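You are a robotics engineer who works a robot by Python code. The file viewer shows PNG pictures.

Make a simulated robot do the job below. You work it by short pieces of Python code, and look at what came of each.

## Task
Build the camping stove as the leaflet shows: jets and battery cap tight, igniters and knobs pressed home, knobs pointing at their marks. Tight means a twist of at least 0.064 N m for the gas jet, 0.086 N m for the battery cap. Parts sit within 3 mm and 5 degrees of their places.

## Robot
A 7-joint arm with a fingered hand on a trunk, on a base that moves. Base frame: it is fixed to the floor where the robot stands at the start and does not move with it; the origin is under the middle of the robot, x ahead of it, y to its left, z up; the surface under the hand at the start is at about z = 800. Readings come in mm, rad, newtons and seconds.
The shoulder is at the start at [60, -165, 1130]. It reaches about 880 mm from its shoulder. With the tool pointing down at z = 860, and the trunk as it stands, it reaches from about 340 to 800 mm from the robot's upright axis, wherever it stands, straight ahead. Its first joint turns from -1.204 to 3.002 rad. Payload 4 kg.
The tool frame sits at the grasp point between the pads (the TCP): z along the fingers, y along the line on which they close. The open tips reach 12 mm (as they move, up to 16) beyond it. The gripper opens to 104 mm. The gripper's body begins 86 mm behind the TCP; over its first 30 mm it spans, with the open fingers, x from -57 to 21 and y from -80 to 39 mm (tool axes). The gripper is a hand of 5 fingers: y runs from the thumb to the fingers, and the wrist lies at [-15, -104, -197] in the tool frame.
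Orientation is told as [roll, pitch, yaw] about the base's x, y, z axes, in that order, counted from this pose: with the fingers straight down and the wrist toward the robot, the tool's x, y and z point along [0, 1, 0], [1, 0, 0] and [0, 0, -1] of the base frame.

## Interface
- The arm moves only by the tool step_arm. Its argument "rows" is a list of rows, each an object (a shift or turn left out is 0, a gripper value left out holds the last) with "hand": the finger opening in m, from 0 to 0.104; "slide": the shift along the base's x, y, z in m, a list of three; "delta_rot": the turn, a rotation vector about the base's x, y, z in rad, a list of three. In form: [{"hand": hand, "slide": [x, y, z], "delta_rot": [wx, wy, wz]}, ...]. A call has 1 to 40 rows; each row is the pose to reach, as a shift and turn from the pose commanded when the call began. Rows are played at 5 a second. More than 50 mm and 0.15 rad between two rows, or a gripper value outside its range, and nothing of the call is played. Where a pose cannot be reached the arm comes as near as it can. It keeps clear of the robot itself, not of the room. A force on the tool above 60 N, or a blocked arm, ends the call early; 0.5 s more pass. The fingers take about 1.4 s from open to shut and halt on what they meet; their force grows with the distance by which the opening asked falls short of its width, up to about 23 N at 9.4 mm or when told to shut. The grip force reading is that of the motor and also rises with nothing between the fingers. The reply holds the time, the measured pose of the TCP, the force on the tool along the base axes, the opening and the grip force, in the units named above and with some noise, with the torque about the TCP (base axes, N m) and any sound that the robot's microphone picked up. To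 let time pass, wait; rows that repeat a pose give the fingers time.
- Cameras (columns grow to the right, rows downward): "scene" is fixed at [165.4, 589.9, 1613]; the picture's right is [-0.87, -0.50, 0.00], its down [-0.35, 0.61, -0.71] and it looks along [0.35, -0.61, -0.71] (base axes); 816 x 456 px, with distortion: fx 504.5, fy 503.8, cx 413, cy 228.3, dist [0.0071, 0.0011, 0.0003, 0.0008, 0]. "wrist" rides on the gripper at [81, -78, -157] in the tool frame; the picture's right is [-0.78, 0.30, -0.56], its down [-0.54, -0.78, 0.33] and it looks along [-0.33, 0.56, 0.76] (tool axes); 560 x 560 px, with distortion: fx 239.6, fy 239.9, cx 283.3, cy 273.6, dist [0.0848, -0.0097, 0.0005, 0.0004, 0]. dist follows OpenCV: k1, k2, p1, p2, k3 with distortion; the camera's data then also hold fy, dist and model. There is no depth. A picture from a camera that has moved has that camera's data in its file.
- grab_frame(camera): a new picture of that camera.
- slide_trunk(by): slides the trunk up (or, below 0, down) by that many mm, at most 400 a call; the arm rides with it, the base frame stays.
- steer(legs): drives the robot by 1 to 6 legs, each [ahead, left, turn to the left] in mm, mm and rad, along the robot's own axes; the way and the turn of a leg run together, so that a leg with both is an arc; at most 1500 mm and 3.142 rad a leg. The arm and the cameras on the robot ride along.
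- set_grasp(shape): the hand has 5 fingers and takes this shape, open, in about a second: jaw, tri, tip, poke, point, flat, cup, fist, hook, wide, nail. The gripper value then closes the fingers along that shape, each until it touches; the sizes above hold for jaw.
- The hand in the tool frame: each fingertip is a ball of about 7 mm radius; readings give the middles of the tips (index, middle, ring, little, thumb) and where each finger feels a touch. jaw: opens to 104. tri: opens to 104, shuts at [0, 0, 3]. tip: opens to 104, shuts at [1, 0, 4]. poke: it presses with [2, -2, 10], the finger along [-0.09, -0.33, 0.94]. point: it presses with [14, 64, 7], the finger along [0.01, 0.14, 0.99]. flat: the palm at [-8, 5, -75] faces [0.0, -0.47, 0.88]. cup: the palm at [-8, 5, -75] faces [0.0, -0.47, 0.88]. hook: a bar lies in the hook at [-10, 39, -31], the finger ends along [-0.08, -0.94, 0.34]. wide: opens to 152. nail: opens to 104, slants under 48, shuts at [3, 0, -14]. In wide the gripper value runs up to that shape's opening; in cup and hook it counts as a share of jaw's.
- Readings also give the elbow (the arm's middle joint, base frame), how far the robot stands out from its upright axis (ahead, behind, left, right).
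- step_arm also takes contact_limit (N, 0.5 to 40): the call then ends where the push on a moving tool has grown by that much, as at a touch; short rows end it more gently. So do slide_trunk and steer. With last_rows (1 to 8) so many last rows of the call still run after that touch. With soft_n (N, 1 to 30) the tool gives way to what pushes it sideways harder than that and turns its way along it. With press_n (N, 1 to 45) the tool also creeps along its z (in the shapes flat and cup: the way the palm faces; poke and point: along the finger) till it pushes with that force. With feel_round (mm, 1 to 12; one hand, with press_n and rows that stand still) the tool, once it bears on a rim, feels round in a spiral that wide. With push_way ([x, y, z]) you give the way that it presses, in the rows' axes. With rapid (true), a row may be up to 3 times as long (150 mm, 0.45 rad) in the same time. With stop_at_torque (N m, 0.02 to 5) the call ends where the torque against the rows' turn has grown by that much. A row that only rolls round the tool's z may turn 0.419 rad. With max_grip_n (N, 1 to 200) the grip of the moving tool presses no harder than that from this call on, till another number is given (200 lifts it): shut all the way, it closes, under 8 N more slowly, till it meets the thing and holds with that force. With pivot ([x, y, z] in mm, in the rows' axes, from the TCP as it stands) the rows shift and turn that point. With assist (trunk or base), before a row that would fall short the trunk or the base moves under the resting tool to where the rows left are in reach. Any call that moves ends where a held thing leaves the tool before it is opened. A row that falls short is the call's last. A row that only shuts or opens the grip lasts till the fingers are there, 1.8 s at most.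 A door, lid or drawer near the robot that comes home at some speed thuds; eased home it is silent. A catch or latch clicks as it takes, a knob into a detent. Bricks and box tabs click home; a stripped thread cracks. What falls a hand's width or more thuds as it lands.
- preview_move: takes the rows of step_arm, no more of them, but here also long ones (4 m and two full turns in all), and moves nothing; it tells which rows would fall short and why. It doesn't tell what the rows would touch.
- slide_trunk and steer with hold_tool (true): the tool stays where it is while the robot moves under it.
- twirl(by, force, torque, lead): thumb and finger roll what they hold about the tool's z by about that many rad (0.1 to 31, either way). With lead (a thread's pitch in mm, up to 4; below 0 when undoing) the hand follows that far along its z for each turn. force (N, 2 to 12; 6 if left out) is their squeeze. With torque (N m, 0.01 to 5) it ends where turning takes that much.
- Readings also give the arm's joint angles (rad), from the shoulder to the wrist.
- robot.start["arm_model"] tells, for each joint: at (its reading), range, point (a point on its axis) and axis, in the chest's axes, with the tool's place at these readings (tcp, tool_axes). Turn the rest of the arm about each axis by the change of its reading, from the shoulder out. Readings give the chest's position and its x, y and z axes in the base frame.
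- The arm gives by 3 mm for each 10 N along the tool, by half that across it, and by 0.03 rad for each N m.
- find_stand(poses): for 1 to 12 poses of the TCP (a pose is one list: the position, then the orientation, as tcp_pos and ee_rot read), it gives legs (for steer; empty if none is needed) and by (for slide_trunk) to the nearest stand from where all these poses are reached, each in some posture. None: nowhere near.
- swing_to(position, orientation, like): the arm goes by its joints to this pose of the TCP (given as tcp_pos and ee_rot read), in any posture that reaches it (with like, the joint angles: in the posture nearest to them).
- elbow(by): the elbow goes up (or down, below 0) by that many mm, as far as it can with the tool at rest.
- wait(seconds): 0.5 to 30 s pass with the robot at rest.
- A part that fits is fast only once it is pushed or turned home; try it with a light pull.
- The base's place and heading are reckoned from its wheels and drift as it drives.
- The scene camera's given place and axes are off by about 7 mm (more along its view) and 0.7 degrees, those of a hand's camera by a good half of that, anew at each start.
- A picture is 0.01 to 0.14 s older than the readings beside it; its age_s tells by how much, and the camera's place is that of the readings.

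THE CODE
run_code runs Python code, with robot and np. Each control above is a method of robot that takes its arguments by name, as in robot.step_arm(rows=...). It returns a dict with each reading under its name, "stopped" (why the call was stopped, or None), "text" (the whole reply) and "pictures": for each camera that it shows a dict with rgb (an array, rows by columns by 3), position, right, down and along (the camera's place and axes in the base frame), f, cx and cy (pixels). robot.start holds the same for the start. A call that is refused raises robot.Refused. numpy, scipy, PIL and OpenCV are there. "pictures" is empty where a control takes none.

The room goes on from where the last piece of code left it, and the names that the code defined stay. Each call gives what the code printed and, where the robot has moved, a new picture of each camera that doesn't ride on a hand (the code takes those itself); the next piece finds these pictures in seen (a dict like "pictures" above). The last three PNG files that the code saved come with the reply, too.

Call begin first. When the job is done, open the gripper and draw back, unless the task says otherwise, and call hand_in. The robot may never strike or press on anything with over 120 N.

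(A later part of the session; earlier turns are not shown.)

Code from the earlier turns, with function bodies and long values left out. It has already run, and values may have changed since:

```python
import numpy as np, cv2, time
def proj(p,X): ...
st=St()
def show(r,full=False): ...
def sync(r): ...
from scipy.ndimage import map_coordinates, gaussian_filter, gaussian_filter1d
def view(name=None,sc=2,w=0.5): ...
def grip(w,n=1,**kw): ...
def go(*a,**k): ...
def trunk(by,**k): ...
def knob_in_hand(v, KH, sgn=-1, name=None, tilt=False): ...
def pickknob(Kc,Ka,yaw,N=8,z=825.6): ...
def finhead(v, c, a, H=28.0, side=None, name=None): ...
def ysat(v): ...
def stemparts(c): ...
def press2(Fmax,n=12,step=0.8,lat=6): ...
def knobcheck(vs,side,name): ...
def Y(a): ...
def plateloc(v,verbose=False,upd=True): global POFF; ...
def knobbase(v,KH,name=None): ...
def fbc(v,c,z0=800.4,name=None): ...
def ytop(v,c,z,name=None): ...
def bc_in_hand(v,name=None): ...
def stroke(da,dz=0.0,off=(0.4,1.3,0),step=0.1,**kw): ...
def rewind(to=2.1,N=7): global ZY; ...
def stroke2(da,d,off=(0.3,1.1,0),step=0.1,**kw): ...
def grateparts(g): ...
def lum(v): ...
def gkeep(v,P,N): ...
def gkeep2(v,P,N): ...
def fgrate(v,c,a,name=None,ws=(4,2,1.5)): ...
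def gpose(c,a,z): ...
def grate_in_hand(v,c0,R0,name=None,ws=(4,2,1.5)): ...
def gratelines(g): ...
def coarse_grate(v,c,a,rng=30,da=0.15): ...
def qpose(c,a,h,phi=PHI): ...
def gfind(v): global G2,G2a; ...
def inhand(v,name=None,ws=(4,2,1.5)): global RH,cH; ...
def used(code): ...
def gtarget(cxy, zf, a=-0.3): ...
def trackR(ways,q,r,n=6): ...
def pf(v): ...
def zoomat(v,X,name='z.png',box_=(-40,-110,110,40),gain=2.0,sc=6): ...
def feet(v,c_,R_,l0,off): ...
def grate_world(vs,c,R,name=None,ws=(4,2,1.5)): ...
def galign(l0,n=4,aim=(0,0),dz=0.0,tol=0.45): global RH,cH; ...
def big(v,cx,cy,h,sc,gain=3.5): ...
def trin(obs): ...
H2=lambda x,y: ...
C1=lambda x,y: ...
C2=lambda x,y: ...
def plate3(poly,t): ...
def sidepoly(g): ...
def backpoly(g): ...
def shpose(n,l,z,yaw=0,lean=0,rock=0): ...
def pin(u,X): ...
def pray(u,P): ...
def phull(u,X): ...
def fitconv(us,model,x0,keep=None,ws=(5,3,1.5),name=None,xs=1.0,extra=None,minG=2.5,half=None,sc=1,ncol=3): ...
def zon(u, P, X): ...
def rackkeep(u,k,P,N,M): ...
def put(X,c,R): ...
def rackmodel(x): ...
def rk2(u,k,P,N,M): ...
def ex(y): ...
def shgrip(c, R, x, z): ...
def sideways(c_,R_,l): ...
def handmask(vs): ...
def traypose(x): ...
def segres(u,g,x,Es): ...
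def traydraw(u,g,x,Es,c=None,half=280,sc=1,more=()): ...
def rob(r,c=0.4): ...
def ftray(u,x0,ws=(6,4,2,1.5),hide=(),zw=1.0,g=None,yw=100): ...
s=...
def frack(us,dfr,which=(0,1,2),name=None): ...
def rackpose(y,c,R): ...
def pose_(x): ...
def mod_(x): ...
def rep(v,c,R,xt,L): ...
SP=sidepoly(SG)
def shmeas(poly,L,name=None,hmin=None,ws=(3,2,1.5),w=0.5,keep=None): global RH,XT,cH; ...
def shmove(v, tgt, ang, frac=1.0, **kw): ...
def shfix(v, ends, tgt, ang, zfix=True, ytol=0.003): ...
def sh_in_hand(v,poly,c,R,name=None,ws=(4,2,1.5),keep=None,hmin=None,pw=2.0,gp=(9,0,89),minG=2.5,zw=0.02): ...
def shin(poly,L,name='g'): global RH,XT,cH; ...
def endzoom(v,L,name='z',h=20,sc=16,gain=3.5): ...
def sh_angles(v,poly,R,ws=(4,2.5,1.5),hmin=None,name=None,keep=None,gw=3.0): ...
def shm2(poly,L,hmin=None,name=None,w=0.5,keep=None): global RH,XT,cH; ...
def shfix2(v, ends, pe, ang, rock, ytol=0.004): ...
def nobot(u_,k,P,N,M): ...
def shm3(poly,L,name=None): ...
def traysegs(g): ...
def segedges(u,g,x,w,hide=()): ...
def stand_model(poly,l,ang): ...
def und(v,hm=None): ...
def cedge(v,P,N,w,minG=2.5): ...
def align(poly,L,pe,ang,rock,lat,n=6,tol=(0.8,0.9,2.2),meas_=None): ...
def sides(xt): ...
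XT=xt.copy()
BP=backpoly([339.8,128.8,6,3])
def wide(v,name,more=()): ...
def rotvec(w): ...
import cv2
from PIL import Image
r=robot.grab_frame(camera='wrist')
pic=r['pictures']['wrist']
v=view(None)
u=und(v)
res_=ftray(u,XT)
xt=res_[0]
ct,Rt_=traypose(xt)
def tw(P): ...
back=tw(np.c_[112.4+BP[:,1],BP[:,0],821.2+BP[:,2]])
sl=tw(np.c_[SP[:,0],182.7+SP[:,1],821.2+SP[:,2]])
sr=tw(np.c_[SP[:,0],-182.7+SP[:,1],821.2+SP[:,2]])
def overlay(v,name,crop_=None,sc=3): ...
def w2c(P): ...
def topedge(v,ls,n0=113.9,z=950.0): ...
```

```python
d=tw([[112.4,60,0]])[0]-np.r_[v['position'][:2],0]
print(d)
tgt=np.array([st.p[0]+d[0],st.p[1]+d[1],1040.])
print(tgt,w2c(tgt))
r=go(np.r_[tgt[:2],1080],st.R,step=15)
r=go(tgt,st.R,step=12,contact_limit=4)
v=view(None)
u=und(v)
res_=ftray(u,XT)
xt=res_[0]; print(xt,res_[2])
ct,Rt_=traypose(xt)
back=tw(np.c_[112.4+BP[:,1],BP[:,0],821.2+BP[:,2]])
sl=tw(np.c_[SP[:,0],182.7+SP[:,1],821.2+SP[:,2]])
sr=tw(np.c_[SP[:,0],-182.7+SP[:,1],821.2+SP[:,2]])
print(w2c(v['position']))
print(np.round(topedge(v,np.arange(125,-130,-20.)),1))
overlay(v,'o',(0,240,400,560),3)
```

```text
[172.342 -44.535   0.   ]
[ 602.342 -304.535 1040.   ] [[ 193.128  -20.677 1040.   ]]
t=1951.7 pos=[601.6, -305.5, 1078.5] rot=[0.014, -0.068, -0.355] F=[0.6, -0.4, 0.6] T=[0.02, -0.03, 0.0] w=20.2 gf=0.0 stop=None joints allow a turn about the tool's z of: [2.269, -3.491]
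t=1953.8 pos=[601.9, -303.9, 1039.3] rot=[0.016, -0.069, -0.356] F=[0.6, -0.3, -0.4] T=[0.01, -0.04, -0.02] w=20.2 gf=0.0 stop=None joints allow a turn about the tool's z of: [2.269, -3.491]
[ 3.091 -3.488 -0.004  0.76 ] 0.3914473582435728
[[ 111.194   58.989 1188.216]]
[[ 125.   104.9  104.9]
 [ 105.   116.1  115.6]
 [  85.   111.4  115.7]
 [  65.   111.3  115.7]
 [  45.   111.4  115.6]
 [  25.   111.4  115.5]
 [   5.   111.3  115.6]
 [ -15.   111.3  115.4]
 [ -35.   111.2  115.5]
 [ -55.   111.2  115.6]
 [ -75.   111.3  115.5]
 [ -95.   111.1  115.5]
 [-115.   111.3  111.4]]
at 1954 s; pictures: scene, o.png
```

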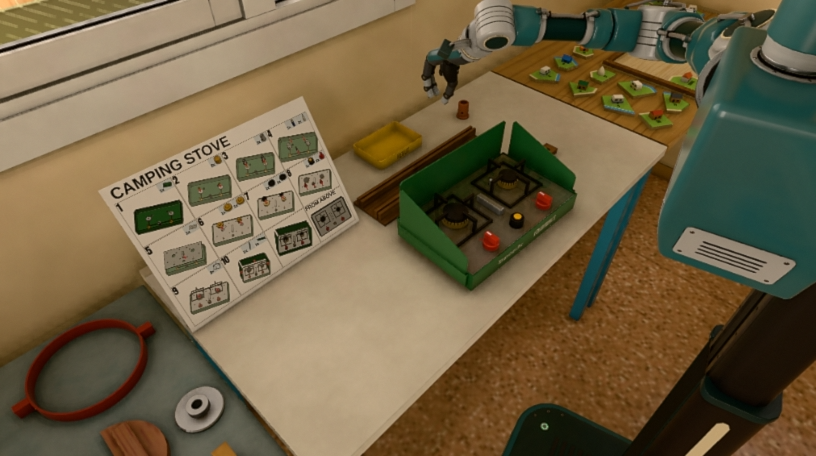

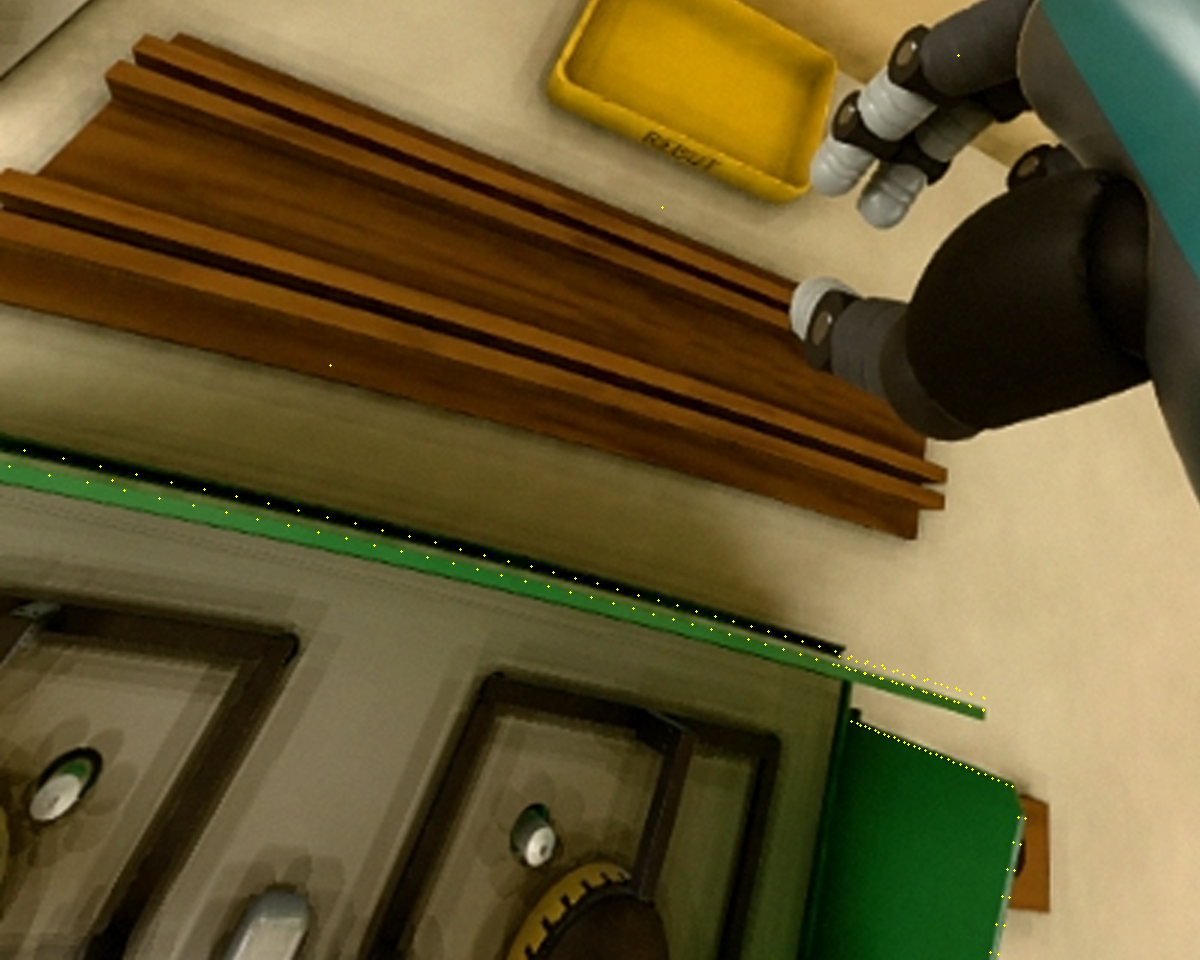

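```python
r=go(np.array([530.3,-259.7,1030.]),st.R,step=15)
r=go(np.array([530.3,-259.7,975.]),st.R,step=12)
r=go(np.array([530.3,-259.7,937.]),st.R,step=4,contact_limit=2.5)
print(st.last['text'][-600:])
def mtop(name=None):
    global ct,Rt_,back,sl,sr,v
    v=view(None); u=und(v)
    res_=ftray(u,XT); ct,Rt_=traypose(res_[0])
    t=topedge(v,np.arange(150,50,-15.))
    back=tw(np.c_[112.4+BP[:,1],BP[:,0],821.2+BP[:,2]])
    sl=tw(np.c_[SP[:,0],182.7+SP[:,1],821.2+SP[:,2]])
    sr=tw(np.c_[SP[:,0],-182.7+SP[:,1],821.2+SP[:,2]])
    print('tray',res_[0],round(res_[2],2),'top',np.round(np.median(t[:,1:],0),1),'tcp',np.round(w2c(v['tcp'])[0],1))
    if name: overlay(v,name,(0,130,400,460),3)
    return np.median(t[:,1])
mtop('o')
```

```text
t=1955.8 pos=[528.4, -259.5, 1028.3] rot=[0.016, -0.069, -0.357] F=[0.0, 0.6, -0.7] T=[0.0, -0.01, 0.04] w=20.2 gf=0.0 stop=None joints allow a turn about the tool's z of: [1.745, -4.014]
t=1957.2 pos=[529.9, -259.8, 973.0] rot=[0.016, -0.069, -0.357] F=[0.2, -0.2, -0.7] T=[0.03, 0.01, 0.0] w=20.2 gf=0.0 stop=None joints allow a turn about the tool's z of: [1.745, -4.014]
t=1959.6 pos=[530.1, -258.6, 935.2] rot=[0.016, -0.069, -0.357] F=[0.2, -0.4, -0.5] T=[0.02, -0.03, 0.0] w=20.2 gf=0.0 stop=None joints allow a turn about the tool's z of: [1.745, -4.014]
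4, -0.5]
torque: [0.02, -0.03, 0.0]
width: 20.2
gripper_force: 0.0
shape: tri
fingertips: [[8.7, 17.2, 3.5], [-8.4, 16.8, 5.0], [-25.3, -6.9, -55.0], [-36.9, -8.2, -62.3], [0.3, -18.3, 2.7]]
joint angles: [0.661, 1.072, -1.066, 2.016, 0.368, -1.237, 1.381]
elbow: [191.6, -459.0, 1175.3]
joints allow a turn about the tool's z of: [1.745, -4.014]
trunk travel left (down, up): [-802.0, 108.0]
robot x, y, heading: [15.3, -4.7, -0.006]
stands out: [565.0, 240.0, 240.0, 535.0]
chest position: [19.9, -7.0, 1308.1]
chest axes: [[1.0, -0.0095, -0.0019], [0.0095, 0.9999, 0.0032], [0.0018, -0.0033, 1.0]]
tray [ 2.969 -4.868 -0.006 -0.003] 0.11 top [111.4 108.5] tcp [110.5   1.  935.4]
at 1960 s; pictures: scene, o.png
```

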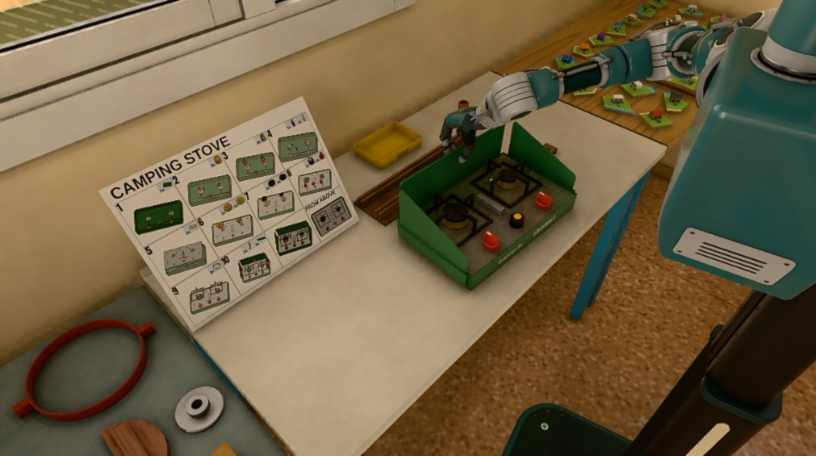

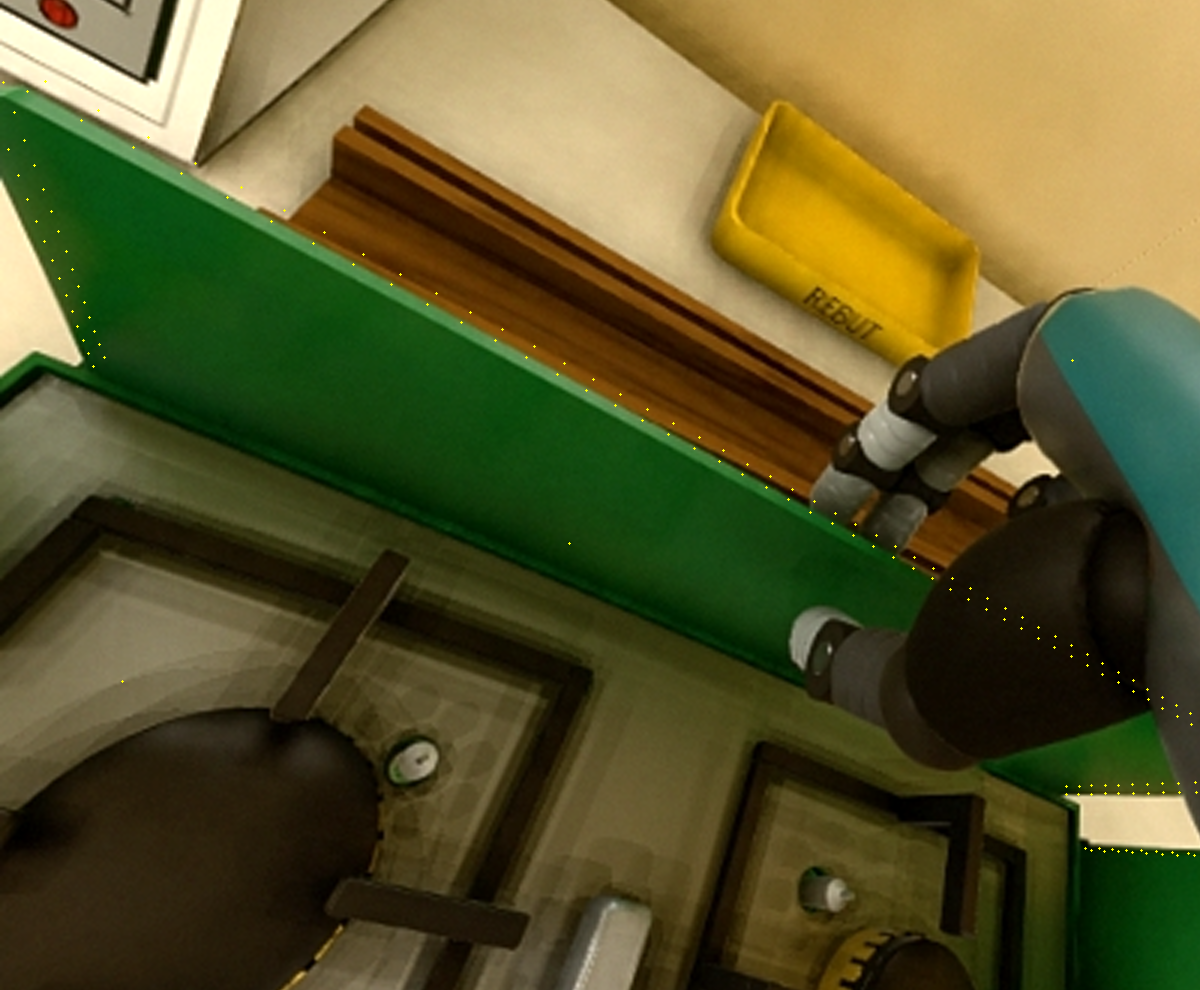

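```python
nd=Rt_[:,0].copy(); nd[2]=0
sync(st.last)
r=go(st.p+6*nd,st.R,step=1.5,contact_limit=2.2)
t=mtop()
for i in range(8):
    if t>113.4 or r['stopped']: break
    r=go(st.p+0.9*nd,st.R,step=1,contact_limit=2.2)
    t=mtop()
t=mtop('o')
```

```text
t=1961.3 pos=[534.6, -260.9, 936.3] rot=[0.016, -0.069, -0.357] F=[0.2, 0.1, 0.7] T=[0.0, 0.03, 0.03] w=20.2 gf=0.1 stop=None joints allow a turn about the tool's z of: [1.92, -4.014]
tray [ 2.201 -5.476 -0.005  0.472] 0.11 top [111.9 114.4] tcp [116.3   0.4 936.5]
t=1962.3 pos=[534.9, -262.1, 936.1] rot=[0.016, -0.069, -0.357] F=[0.7, -0.4, -0.3] T=[-0.02, 0.02, 0.01] w=20.2 gf=0.0 stop=None joints allow a turn about the tool's z of: [1.92, -4.014]
tray [ 2.227 -5.555 -0.005  0.192] 0.12 top [111.6 113.5] tcp [116.9  -0.5 936. ]
t=1963.4 pos=[537.6, -262.6, 935.9] rot=[0.016, -0.069, -0.357] F=[0.2, 0.3, 0.1] T=[0.0, 0.0, 0.0] w=20.2 gf=0.0 stop=None joints allow a turn about the tool's z of: [1.92, -4.014]
tray [ 2.854 -4.918 -0.006  0.261] 0.12 top [111.9 114.3] tcp [119.3  -0.9 936.1]
t=1964.4 pos=[537.3, -263.1, 935.2] rot=[0.016, -0.069, -0.357] F=[-0.4, -0.1, 0.1] T=[-0.01, 0.01, 0.01] w=20.2 gf=0.1 stop=None joints allow a turn about the tool's z of: [1.92, -4.014]
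tray [ 1.703 -5.534 -0.005 -0.307] 0.1 top [116.7 113.9] tcp [119.8  -0.5 935.1]
tray [ 1.724 -5.535 -0.005 -0.265] 0.11 top [116.7 113.9] tcp [119.8  -0.5 935.1]
at 1966 s; pictures: scene, o.png
```

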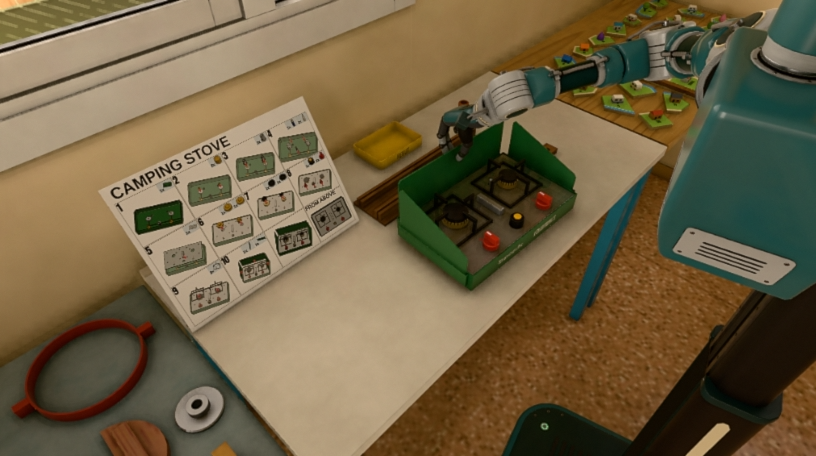

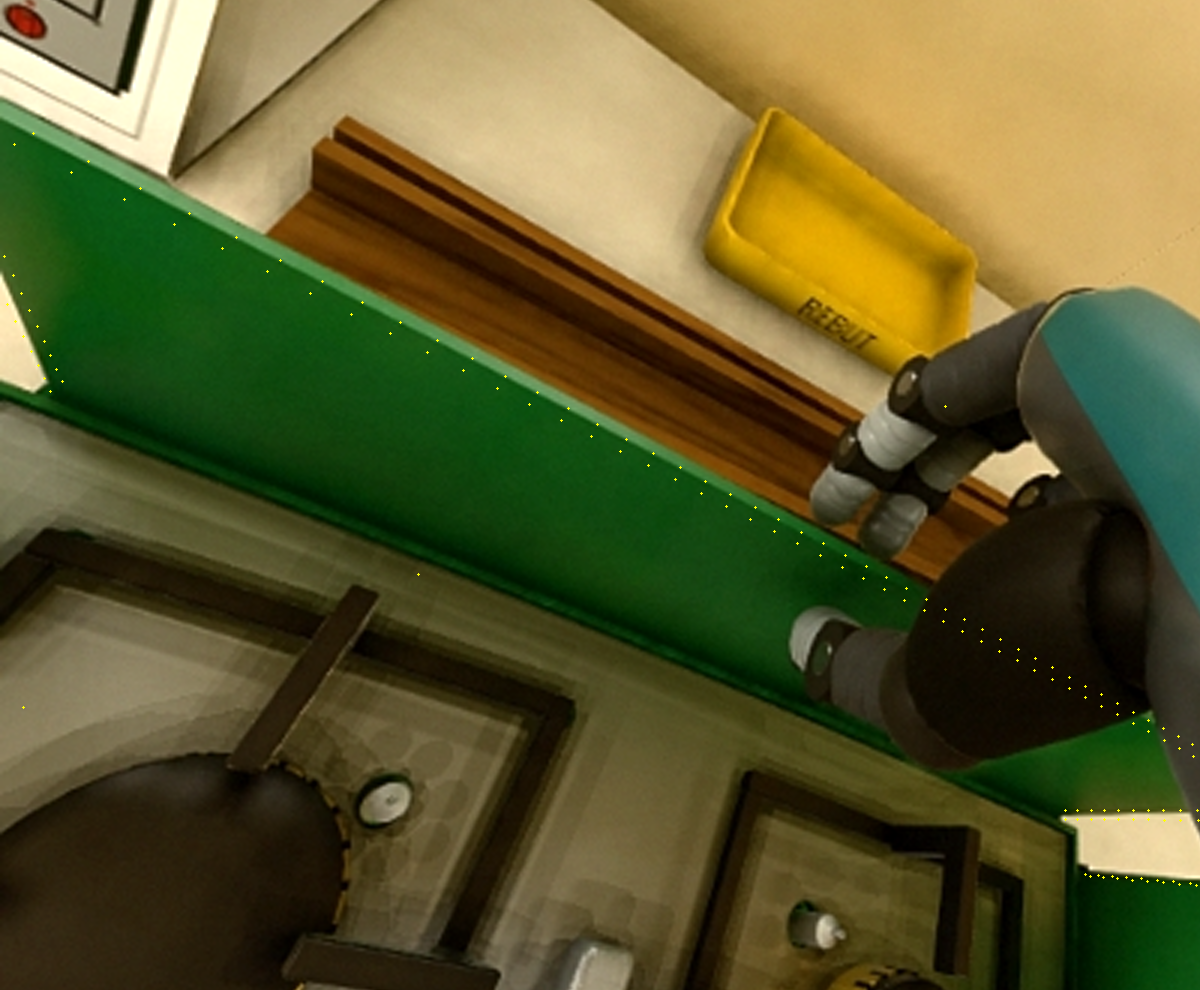

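```python
sync(st.last)
r=go(st.p-4.0*nd,st.R,step=1.5,contact_limit=2.2)
t=mtop()
r=go(st.p+np.array([0,0,28.]),st.R,step=3,contact_limit=2.5)
if not r['stopped']:
    r=go(st.p+np.array([0,0,60.]),st.R,step=10)
t=mtop('o')
```

```text
t=1966.4 pos=[534.2, -261.9, 935.5] rot=[0.016, -0.069, -0.357] F=[0.6, 0.3, -0.1] T=[0.03, -0.01, -0.02] w=20.2 gf=0.1 stop=None joints allow a turn about the tool's z of: [1.92, -4.014]
tray [ 2.809 -4.811 -0.006 -0.134] 0.19 top [116.9 114.1] tcp [115.9  -1.4 935.4]
t=1969.3 pos=[533.9, -262.0, 963.7] rot=[0.016, -0.069, -0.357] F=[-0.8, -0.4, -0.9] T=[0.0, 0.01, -0.01] w=20.2 gf=0.1 stop=None joints allow a turn about the tool's z of: [1.745, -4.014]
t=1971.1 pos=[533.5, -261.0, 1021.9] rot=[0.016, -0.069, -0.357] F=[-1.0, 0.2, -0.9] T=[-0.01, 0.01, -0.04] w=20.2 gf=0.1 stop=None joints allow a turn about the tool's z of: [1.745, -4.014]
tray [ 3.004 -4.442 -0.006 -0.657] 0.2 top [116.9 114. ] tcp [ 114.9   -1.  1021.8]
at 1972 s; pictures: scene, o.png
```

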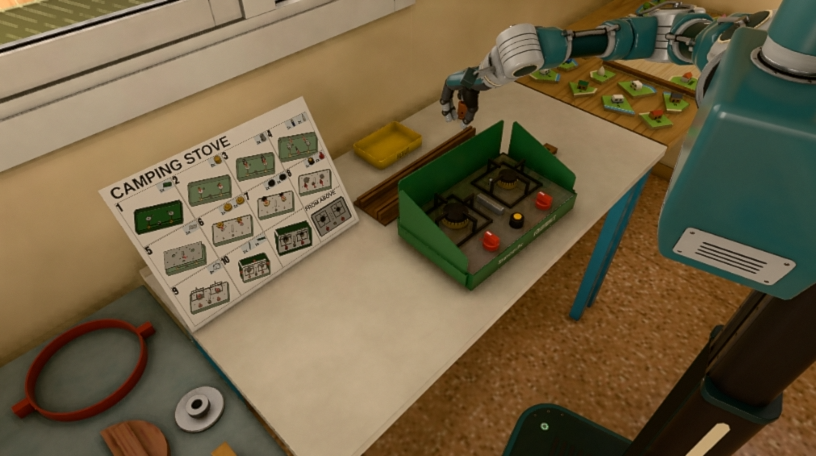

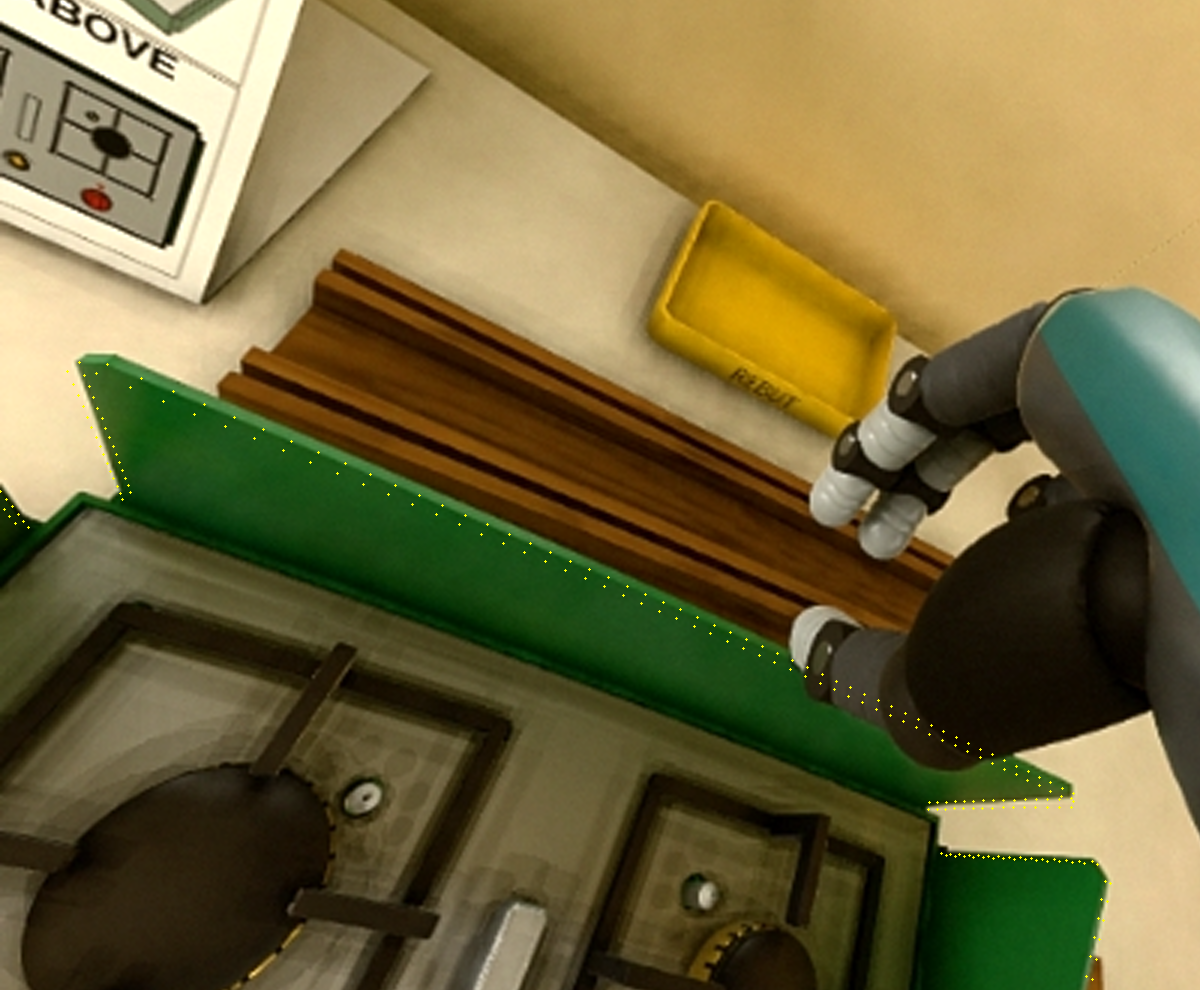

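```python
r=go(np.array([st.p[0],st.p[1],1080.]),st.R,step=15)
r=go(np.array([400,-235,1110.]),st.R,step=15)
r=grip(104,4)
r=robot.wait(seconds=3)
print(r['text'][:300])
v=view(None); u=und(v)
res_=ftray(u,XT); ct,Rt_=traypose(res_[0]); print(res_[0],res_[2])
back=tw(np.c_[112.4+BP[:,1],BP[:,0],821.2+BP[:,2]])
sl=tw(np.c_[SP[:,0],182.7+SP[:,1],821.2+SP[:,2]])
sr=tw(np.c_[SP[:,0],-182.7+SP[:,1],821.2+SP[:,2]])
overlay(v,'o',(0,40,400,520),3)
s=robot.grab_frame(camera='scene')['pictures']['scene']['rgb']
s0=robot.start['pictures']['scene']['rgb']
Image.fromarray(np.vstack([s0,s])).resize((1224,1368),Image.LANCZOS).save('cmp.png')
Image.fromarray(s[90:310,340:620]).resize((1260,990),Image.LANCZOS).save('sz.png')
```

```text
t=1972.8 pos=[533.0, -261.1, 1079.5] rot=[0.016, -0.07, -0.355] F=[1.0, 0.4, 0.0] T=[-0.02, 0.03, -0.02] w=20.2 gf=0.1 stop=None joints allow a turn about the tool's z of: [1.745, -4.014]
t=1974.9 pos=[430.2, -240.8, 1102.9] rot=[0.011, -0.066, -0.356] F=[-0.9, -0.6, 0.4] T=[0.01, -0.03, 0.0] w=20.2 gf=0.1 stop=None out of reach, approached as far as the arm can: row 8 (row 8: joint 4 at its end (1 is at the shoulder); short by 4.0 mm and 0.0 rad) | joints allow a turn about the tool's z of: [1.396, -4.363]
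Traceback (most recent call last):
  File "code309", line 2, in <module>
    r=go(np.array([400,-235,1110.]),st.R,step=15)
  File "code128", line 3, in go
    r=_go1(*a,**k)
  File "code53", line 7, in go
    if 'out of reach' in r['text']: raise Exception('fell short')
                                    ^^^^^^^^^^^^^^^^^^^^^^^^^^^^^
Exception: fell short
at 1975 s; pictures: scene
```

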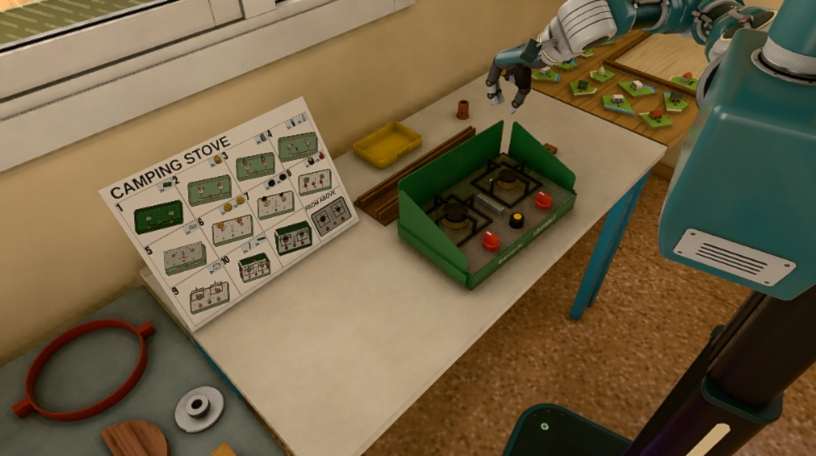

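```python
r=robot.wait(seconds=0.5); sync(r)
r=robot.slide_trunk(by=50); st.last=r; sync(r); show(r)
r=grip(104,4)
r=robot.wait(seconds=3)
print(r['text'][:300])
v=view(None); u=und(v)
res_=ftray(u,XT); ct,Rt_=traypose(res_[0]); print(res_[0],res_[2])
back=tw(np.c_[112.4+BP[:,1],BP[:,0],821.2+BP[:,2]])
sl=tw(np.c_[SP[:,0],182.7+SP[:,1],821.2+SP[:,2]])
sr=tw(np.c_[SP[:,0],-182.7+SP[:,1],821.2+SP[:,2]])
overlay(v,'o',(0,40,400,520),3)
s=robot.grab_frame(camera='scene')['pictures']['scene']['rgb']
s0=robot.start['pictures']['scene']['rgb']
Image.fromarray(np.vstack([s0,s])).resize((1224,1368),Image.LANCZOS).save('cmp.png')
Image.fromarray(s[90:310,340:620]).resize((1260,990),Image.LANCZOS).save('sz.png')
```

```text
t=1976.6 pos=[430.7, -241.3, 1151.8] rot=[0.01, -0.064, -0.356] F=[0.0, -0.5, 0.4] T=[-0.02, 0.0, -0.01] w=20.2 gf=0.0 stop=None 
t=1982.3 pos=[431.5, -240.4, 1153.8] rot=[0.01, -0.064, -0.356] F=[0.0, -0.3, 0.1] T=[-0.01, -0.02, 0.05] w=97.3 gf=0.1 stop=None mean force: [-0.06, 0.09, 0.17] | joints allow a turn about the tool's z of: [1.396, -4.363]
time: 1985.7
tcp_pos: [431.5, -240.4, 1153.8]
ee_rot: [0.01, -0.064, -0.356]
ft_force: [0.4, 0.0, -0.1]
mean force: [-0.18, 0.09, 0.03]
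torque: [0.05, 0.02, -0.02]
width: 97.3
gripper_force: 0.1
shape: tri
fingertips: [[7.9, 59.4, 2.3], [-7.8, 59.2, 2.7], [-25.3, -6.9, -55.0], [-36.9, -8.2, -62.3], 
numpy/_core/fromnumeric.py:3860: RuntimeWarning: Mean of empty slice.
  return _methods._mean(a, axis=axis, dtype=dtype,
numpy/_core/_methods.py:144: RuntimeWarning: invalid value encountered in scalar divide
  ret = ret.dtype.type(ret / rcount)
[ 2.632 -4.682 -0.005  0.   ] nan
at 1989 s; pictures: scene, o.png, cmp.png, sz.png
```

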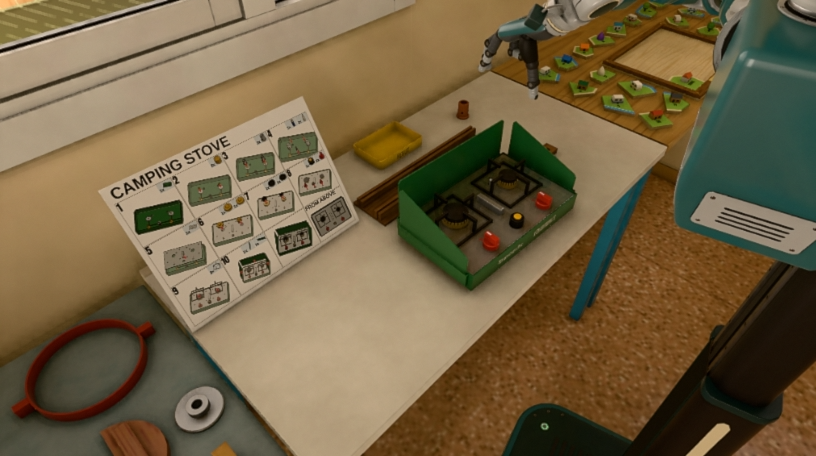

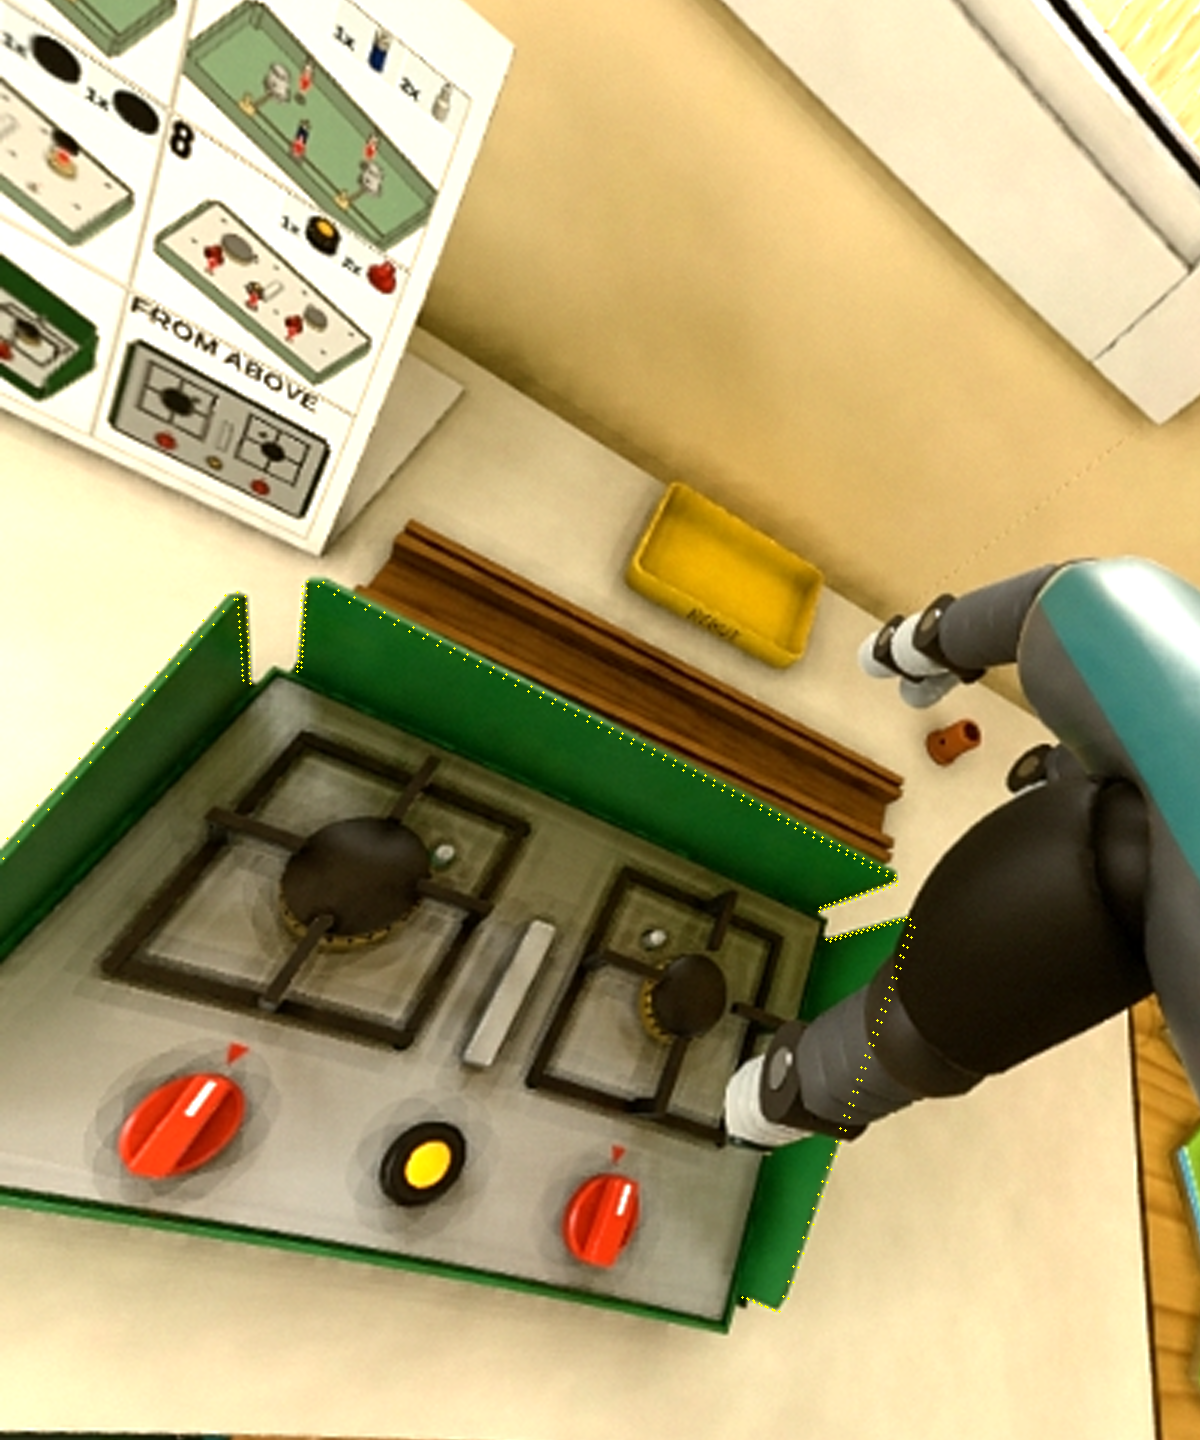

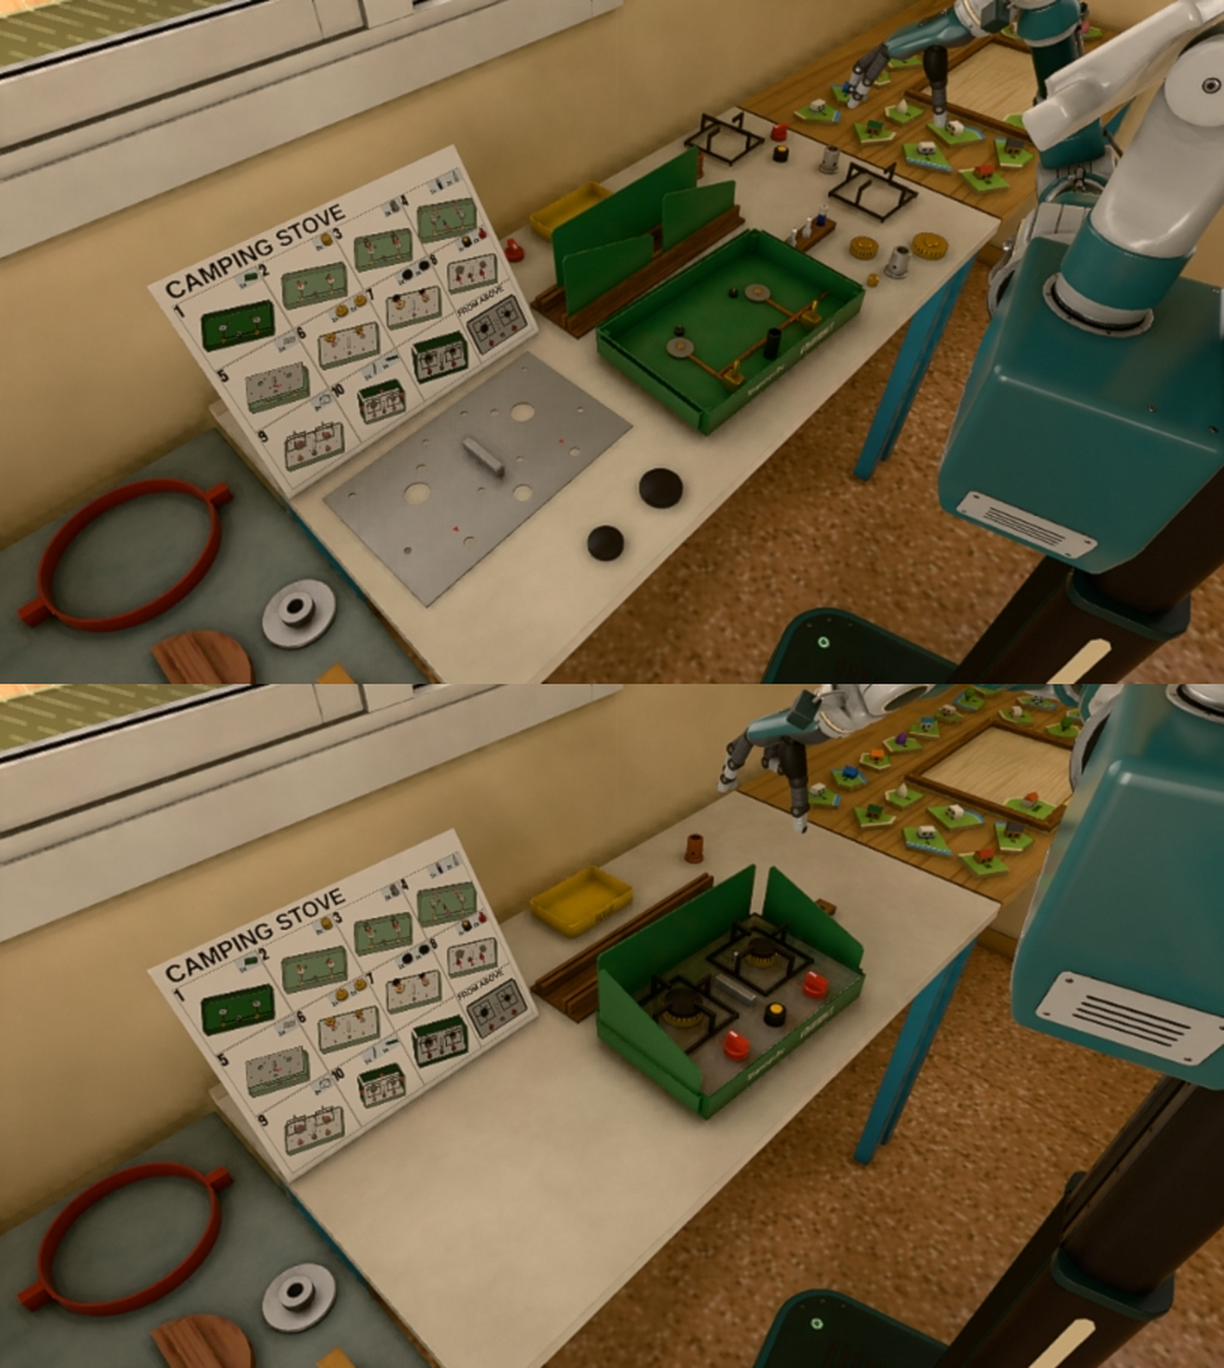

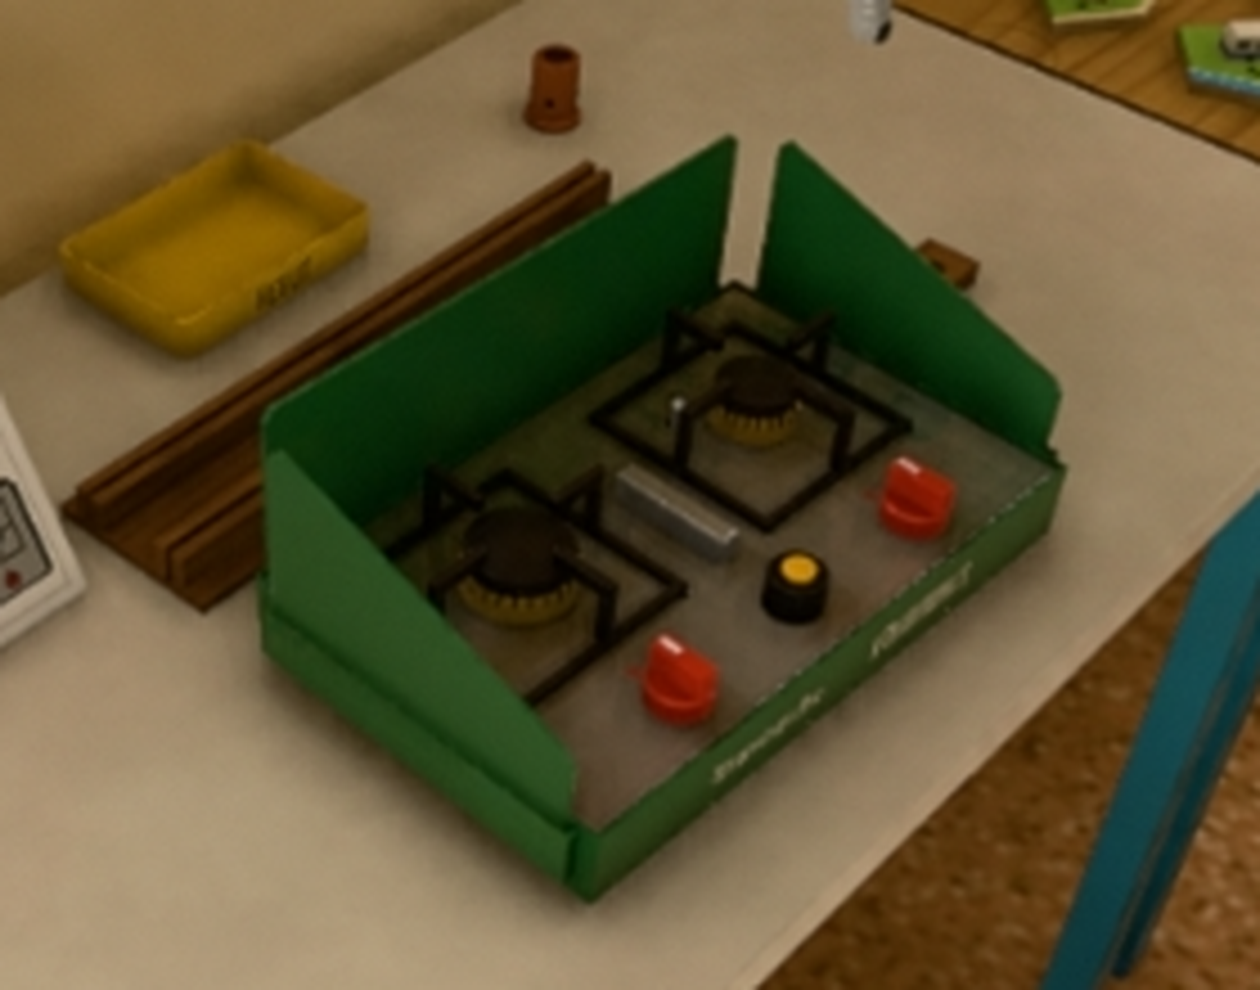

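Request:
hand_in()

```text
Handed in.
```

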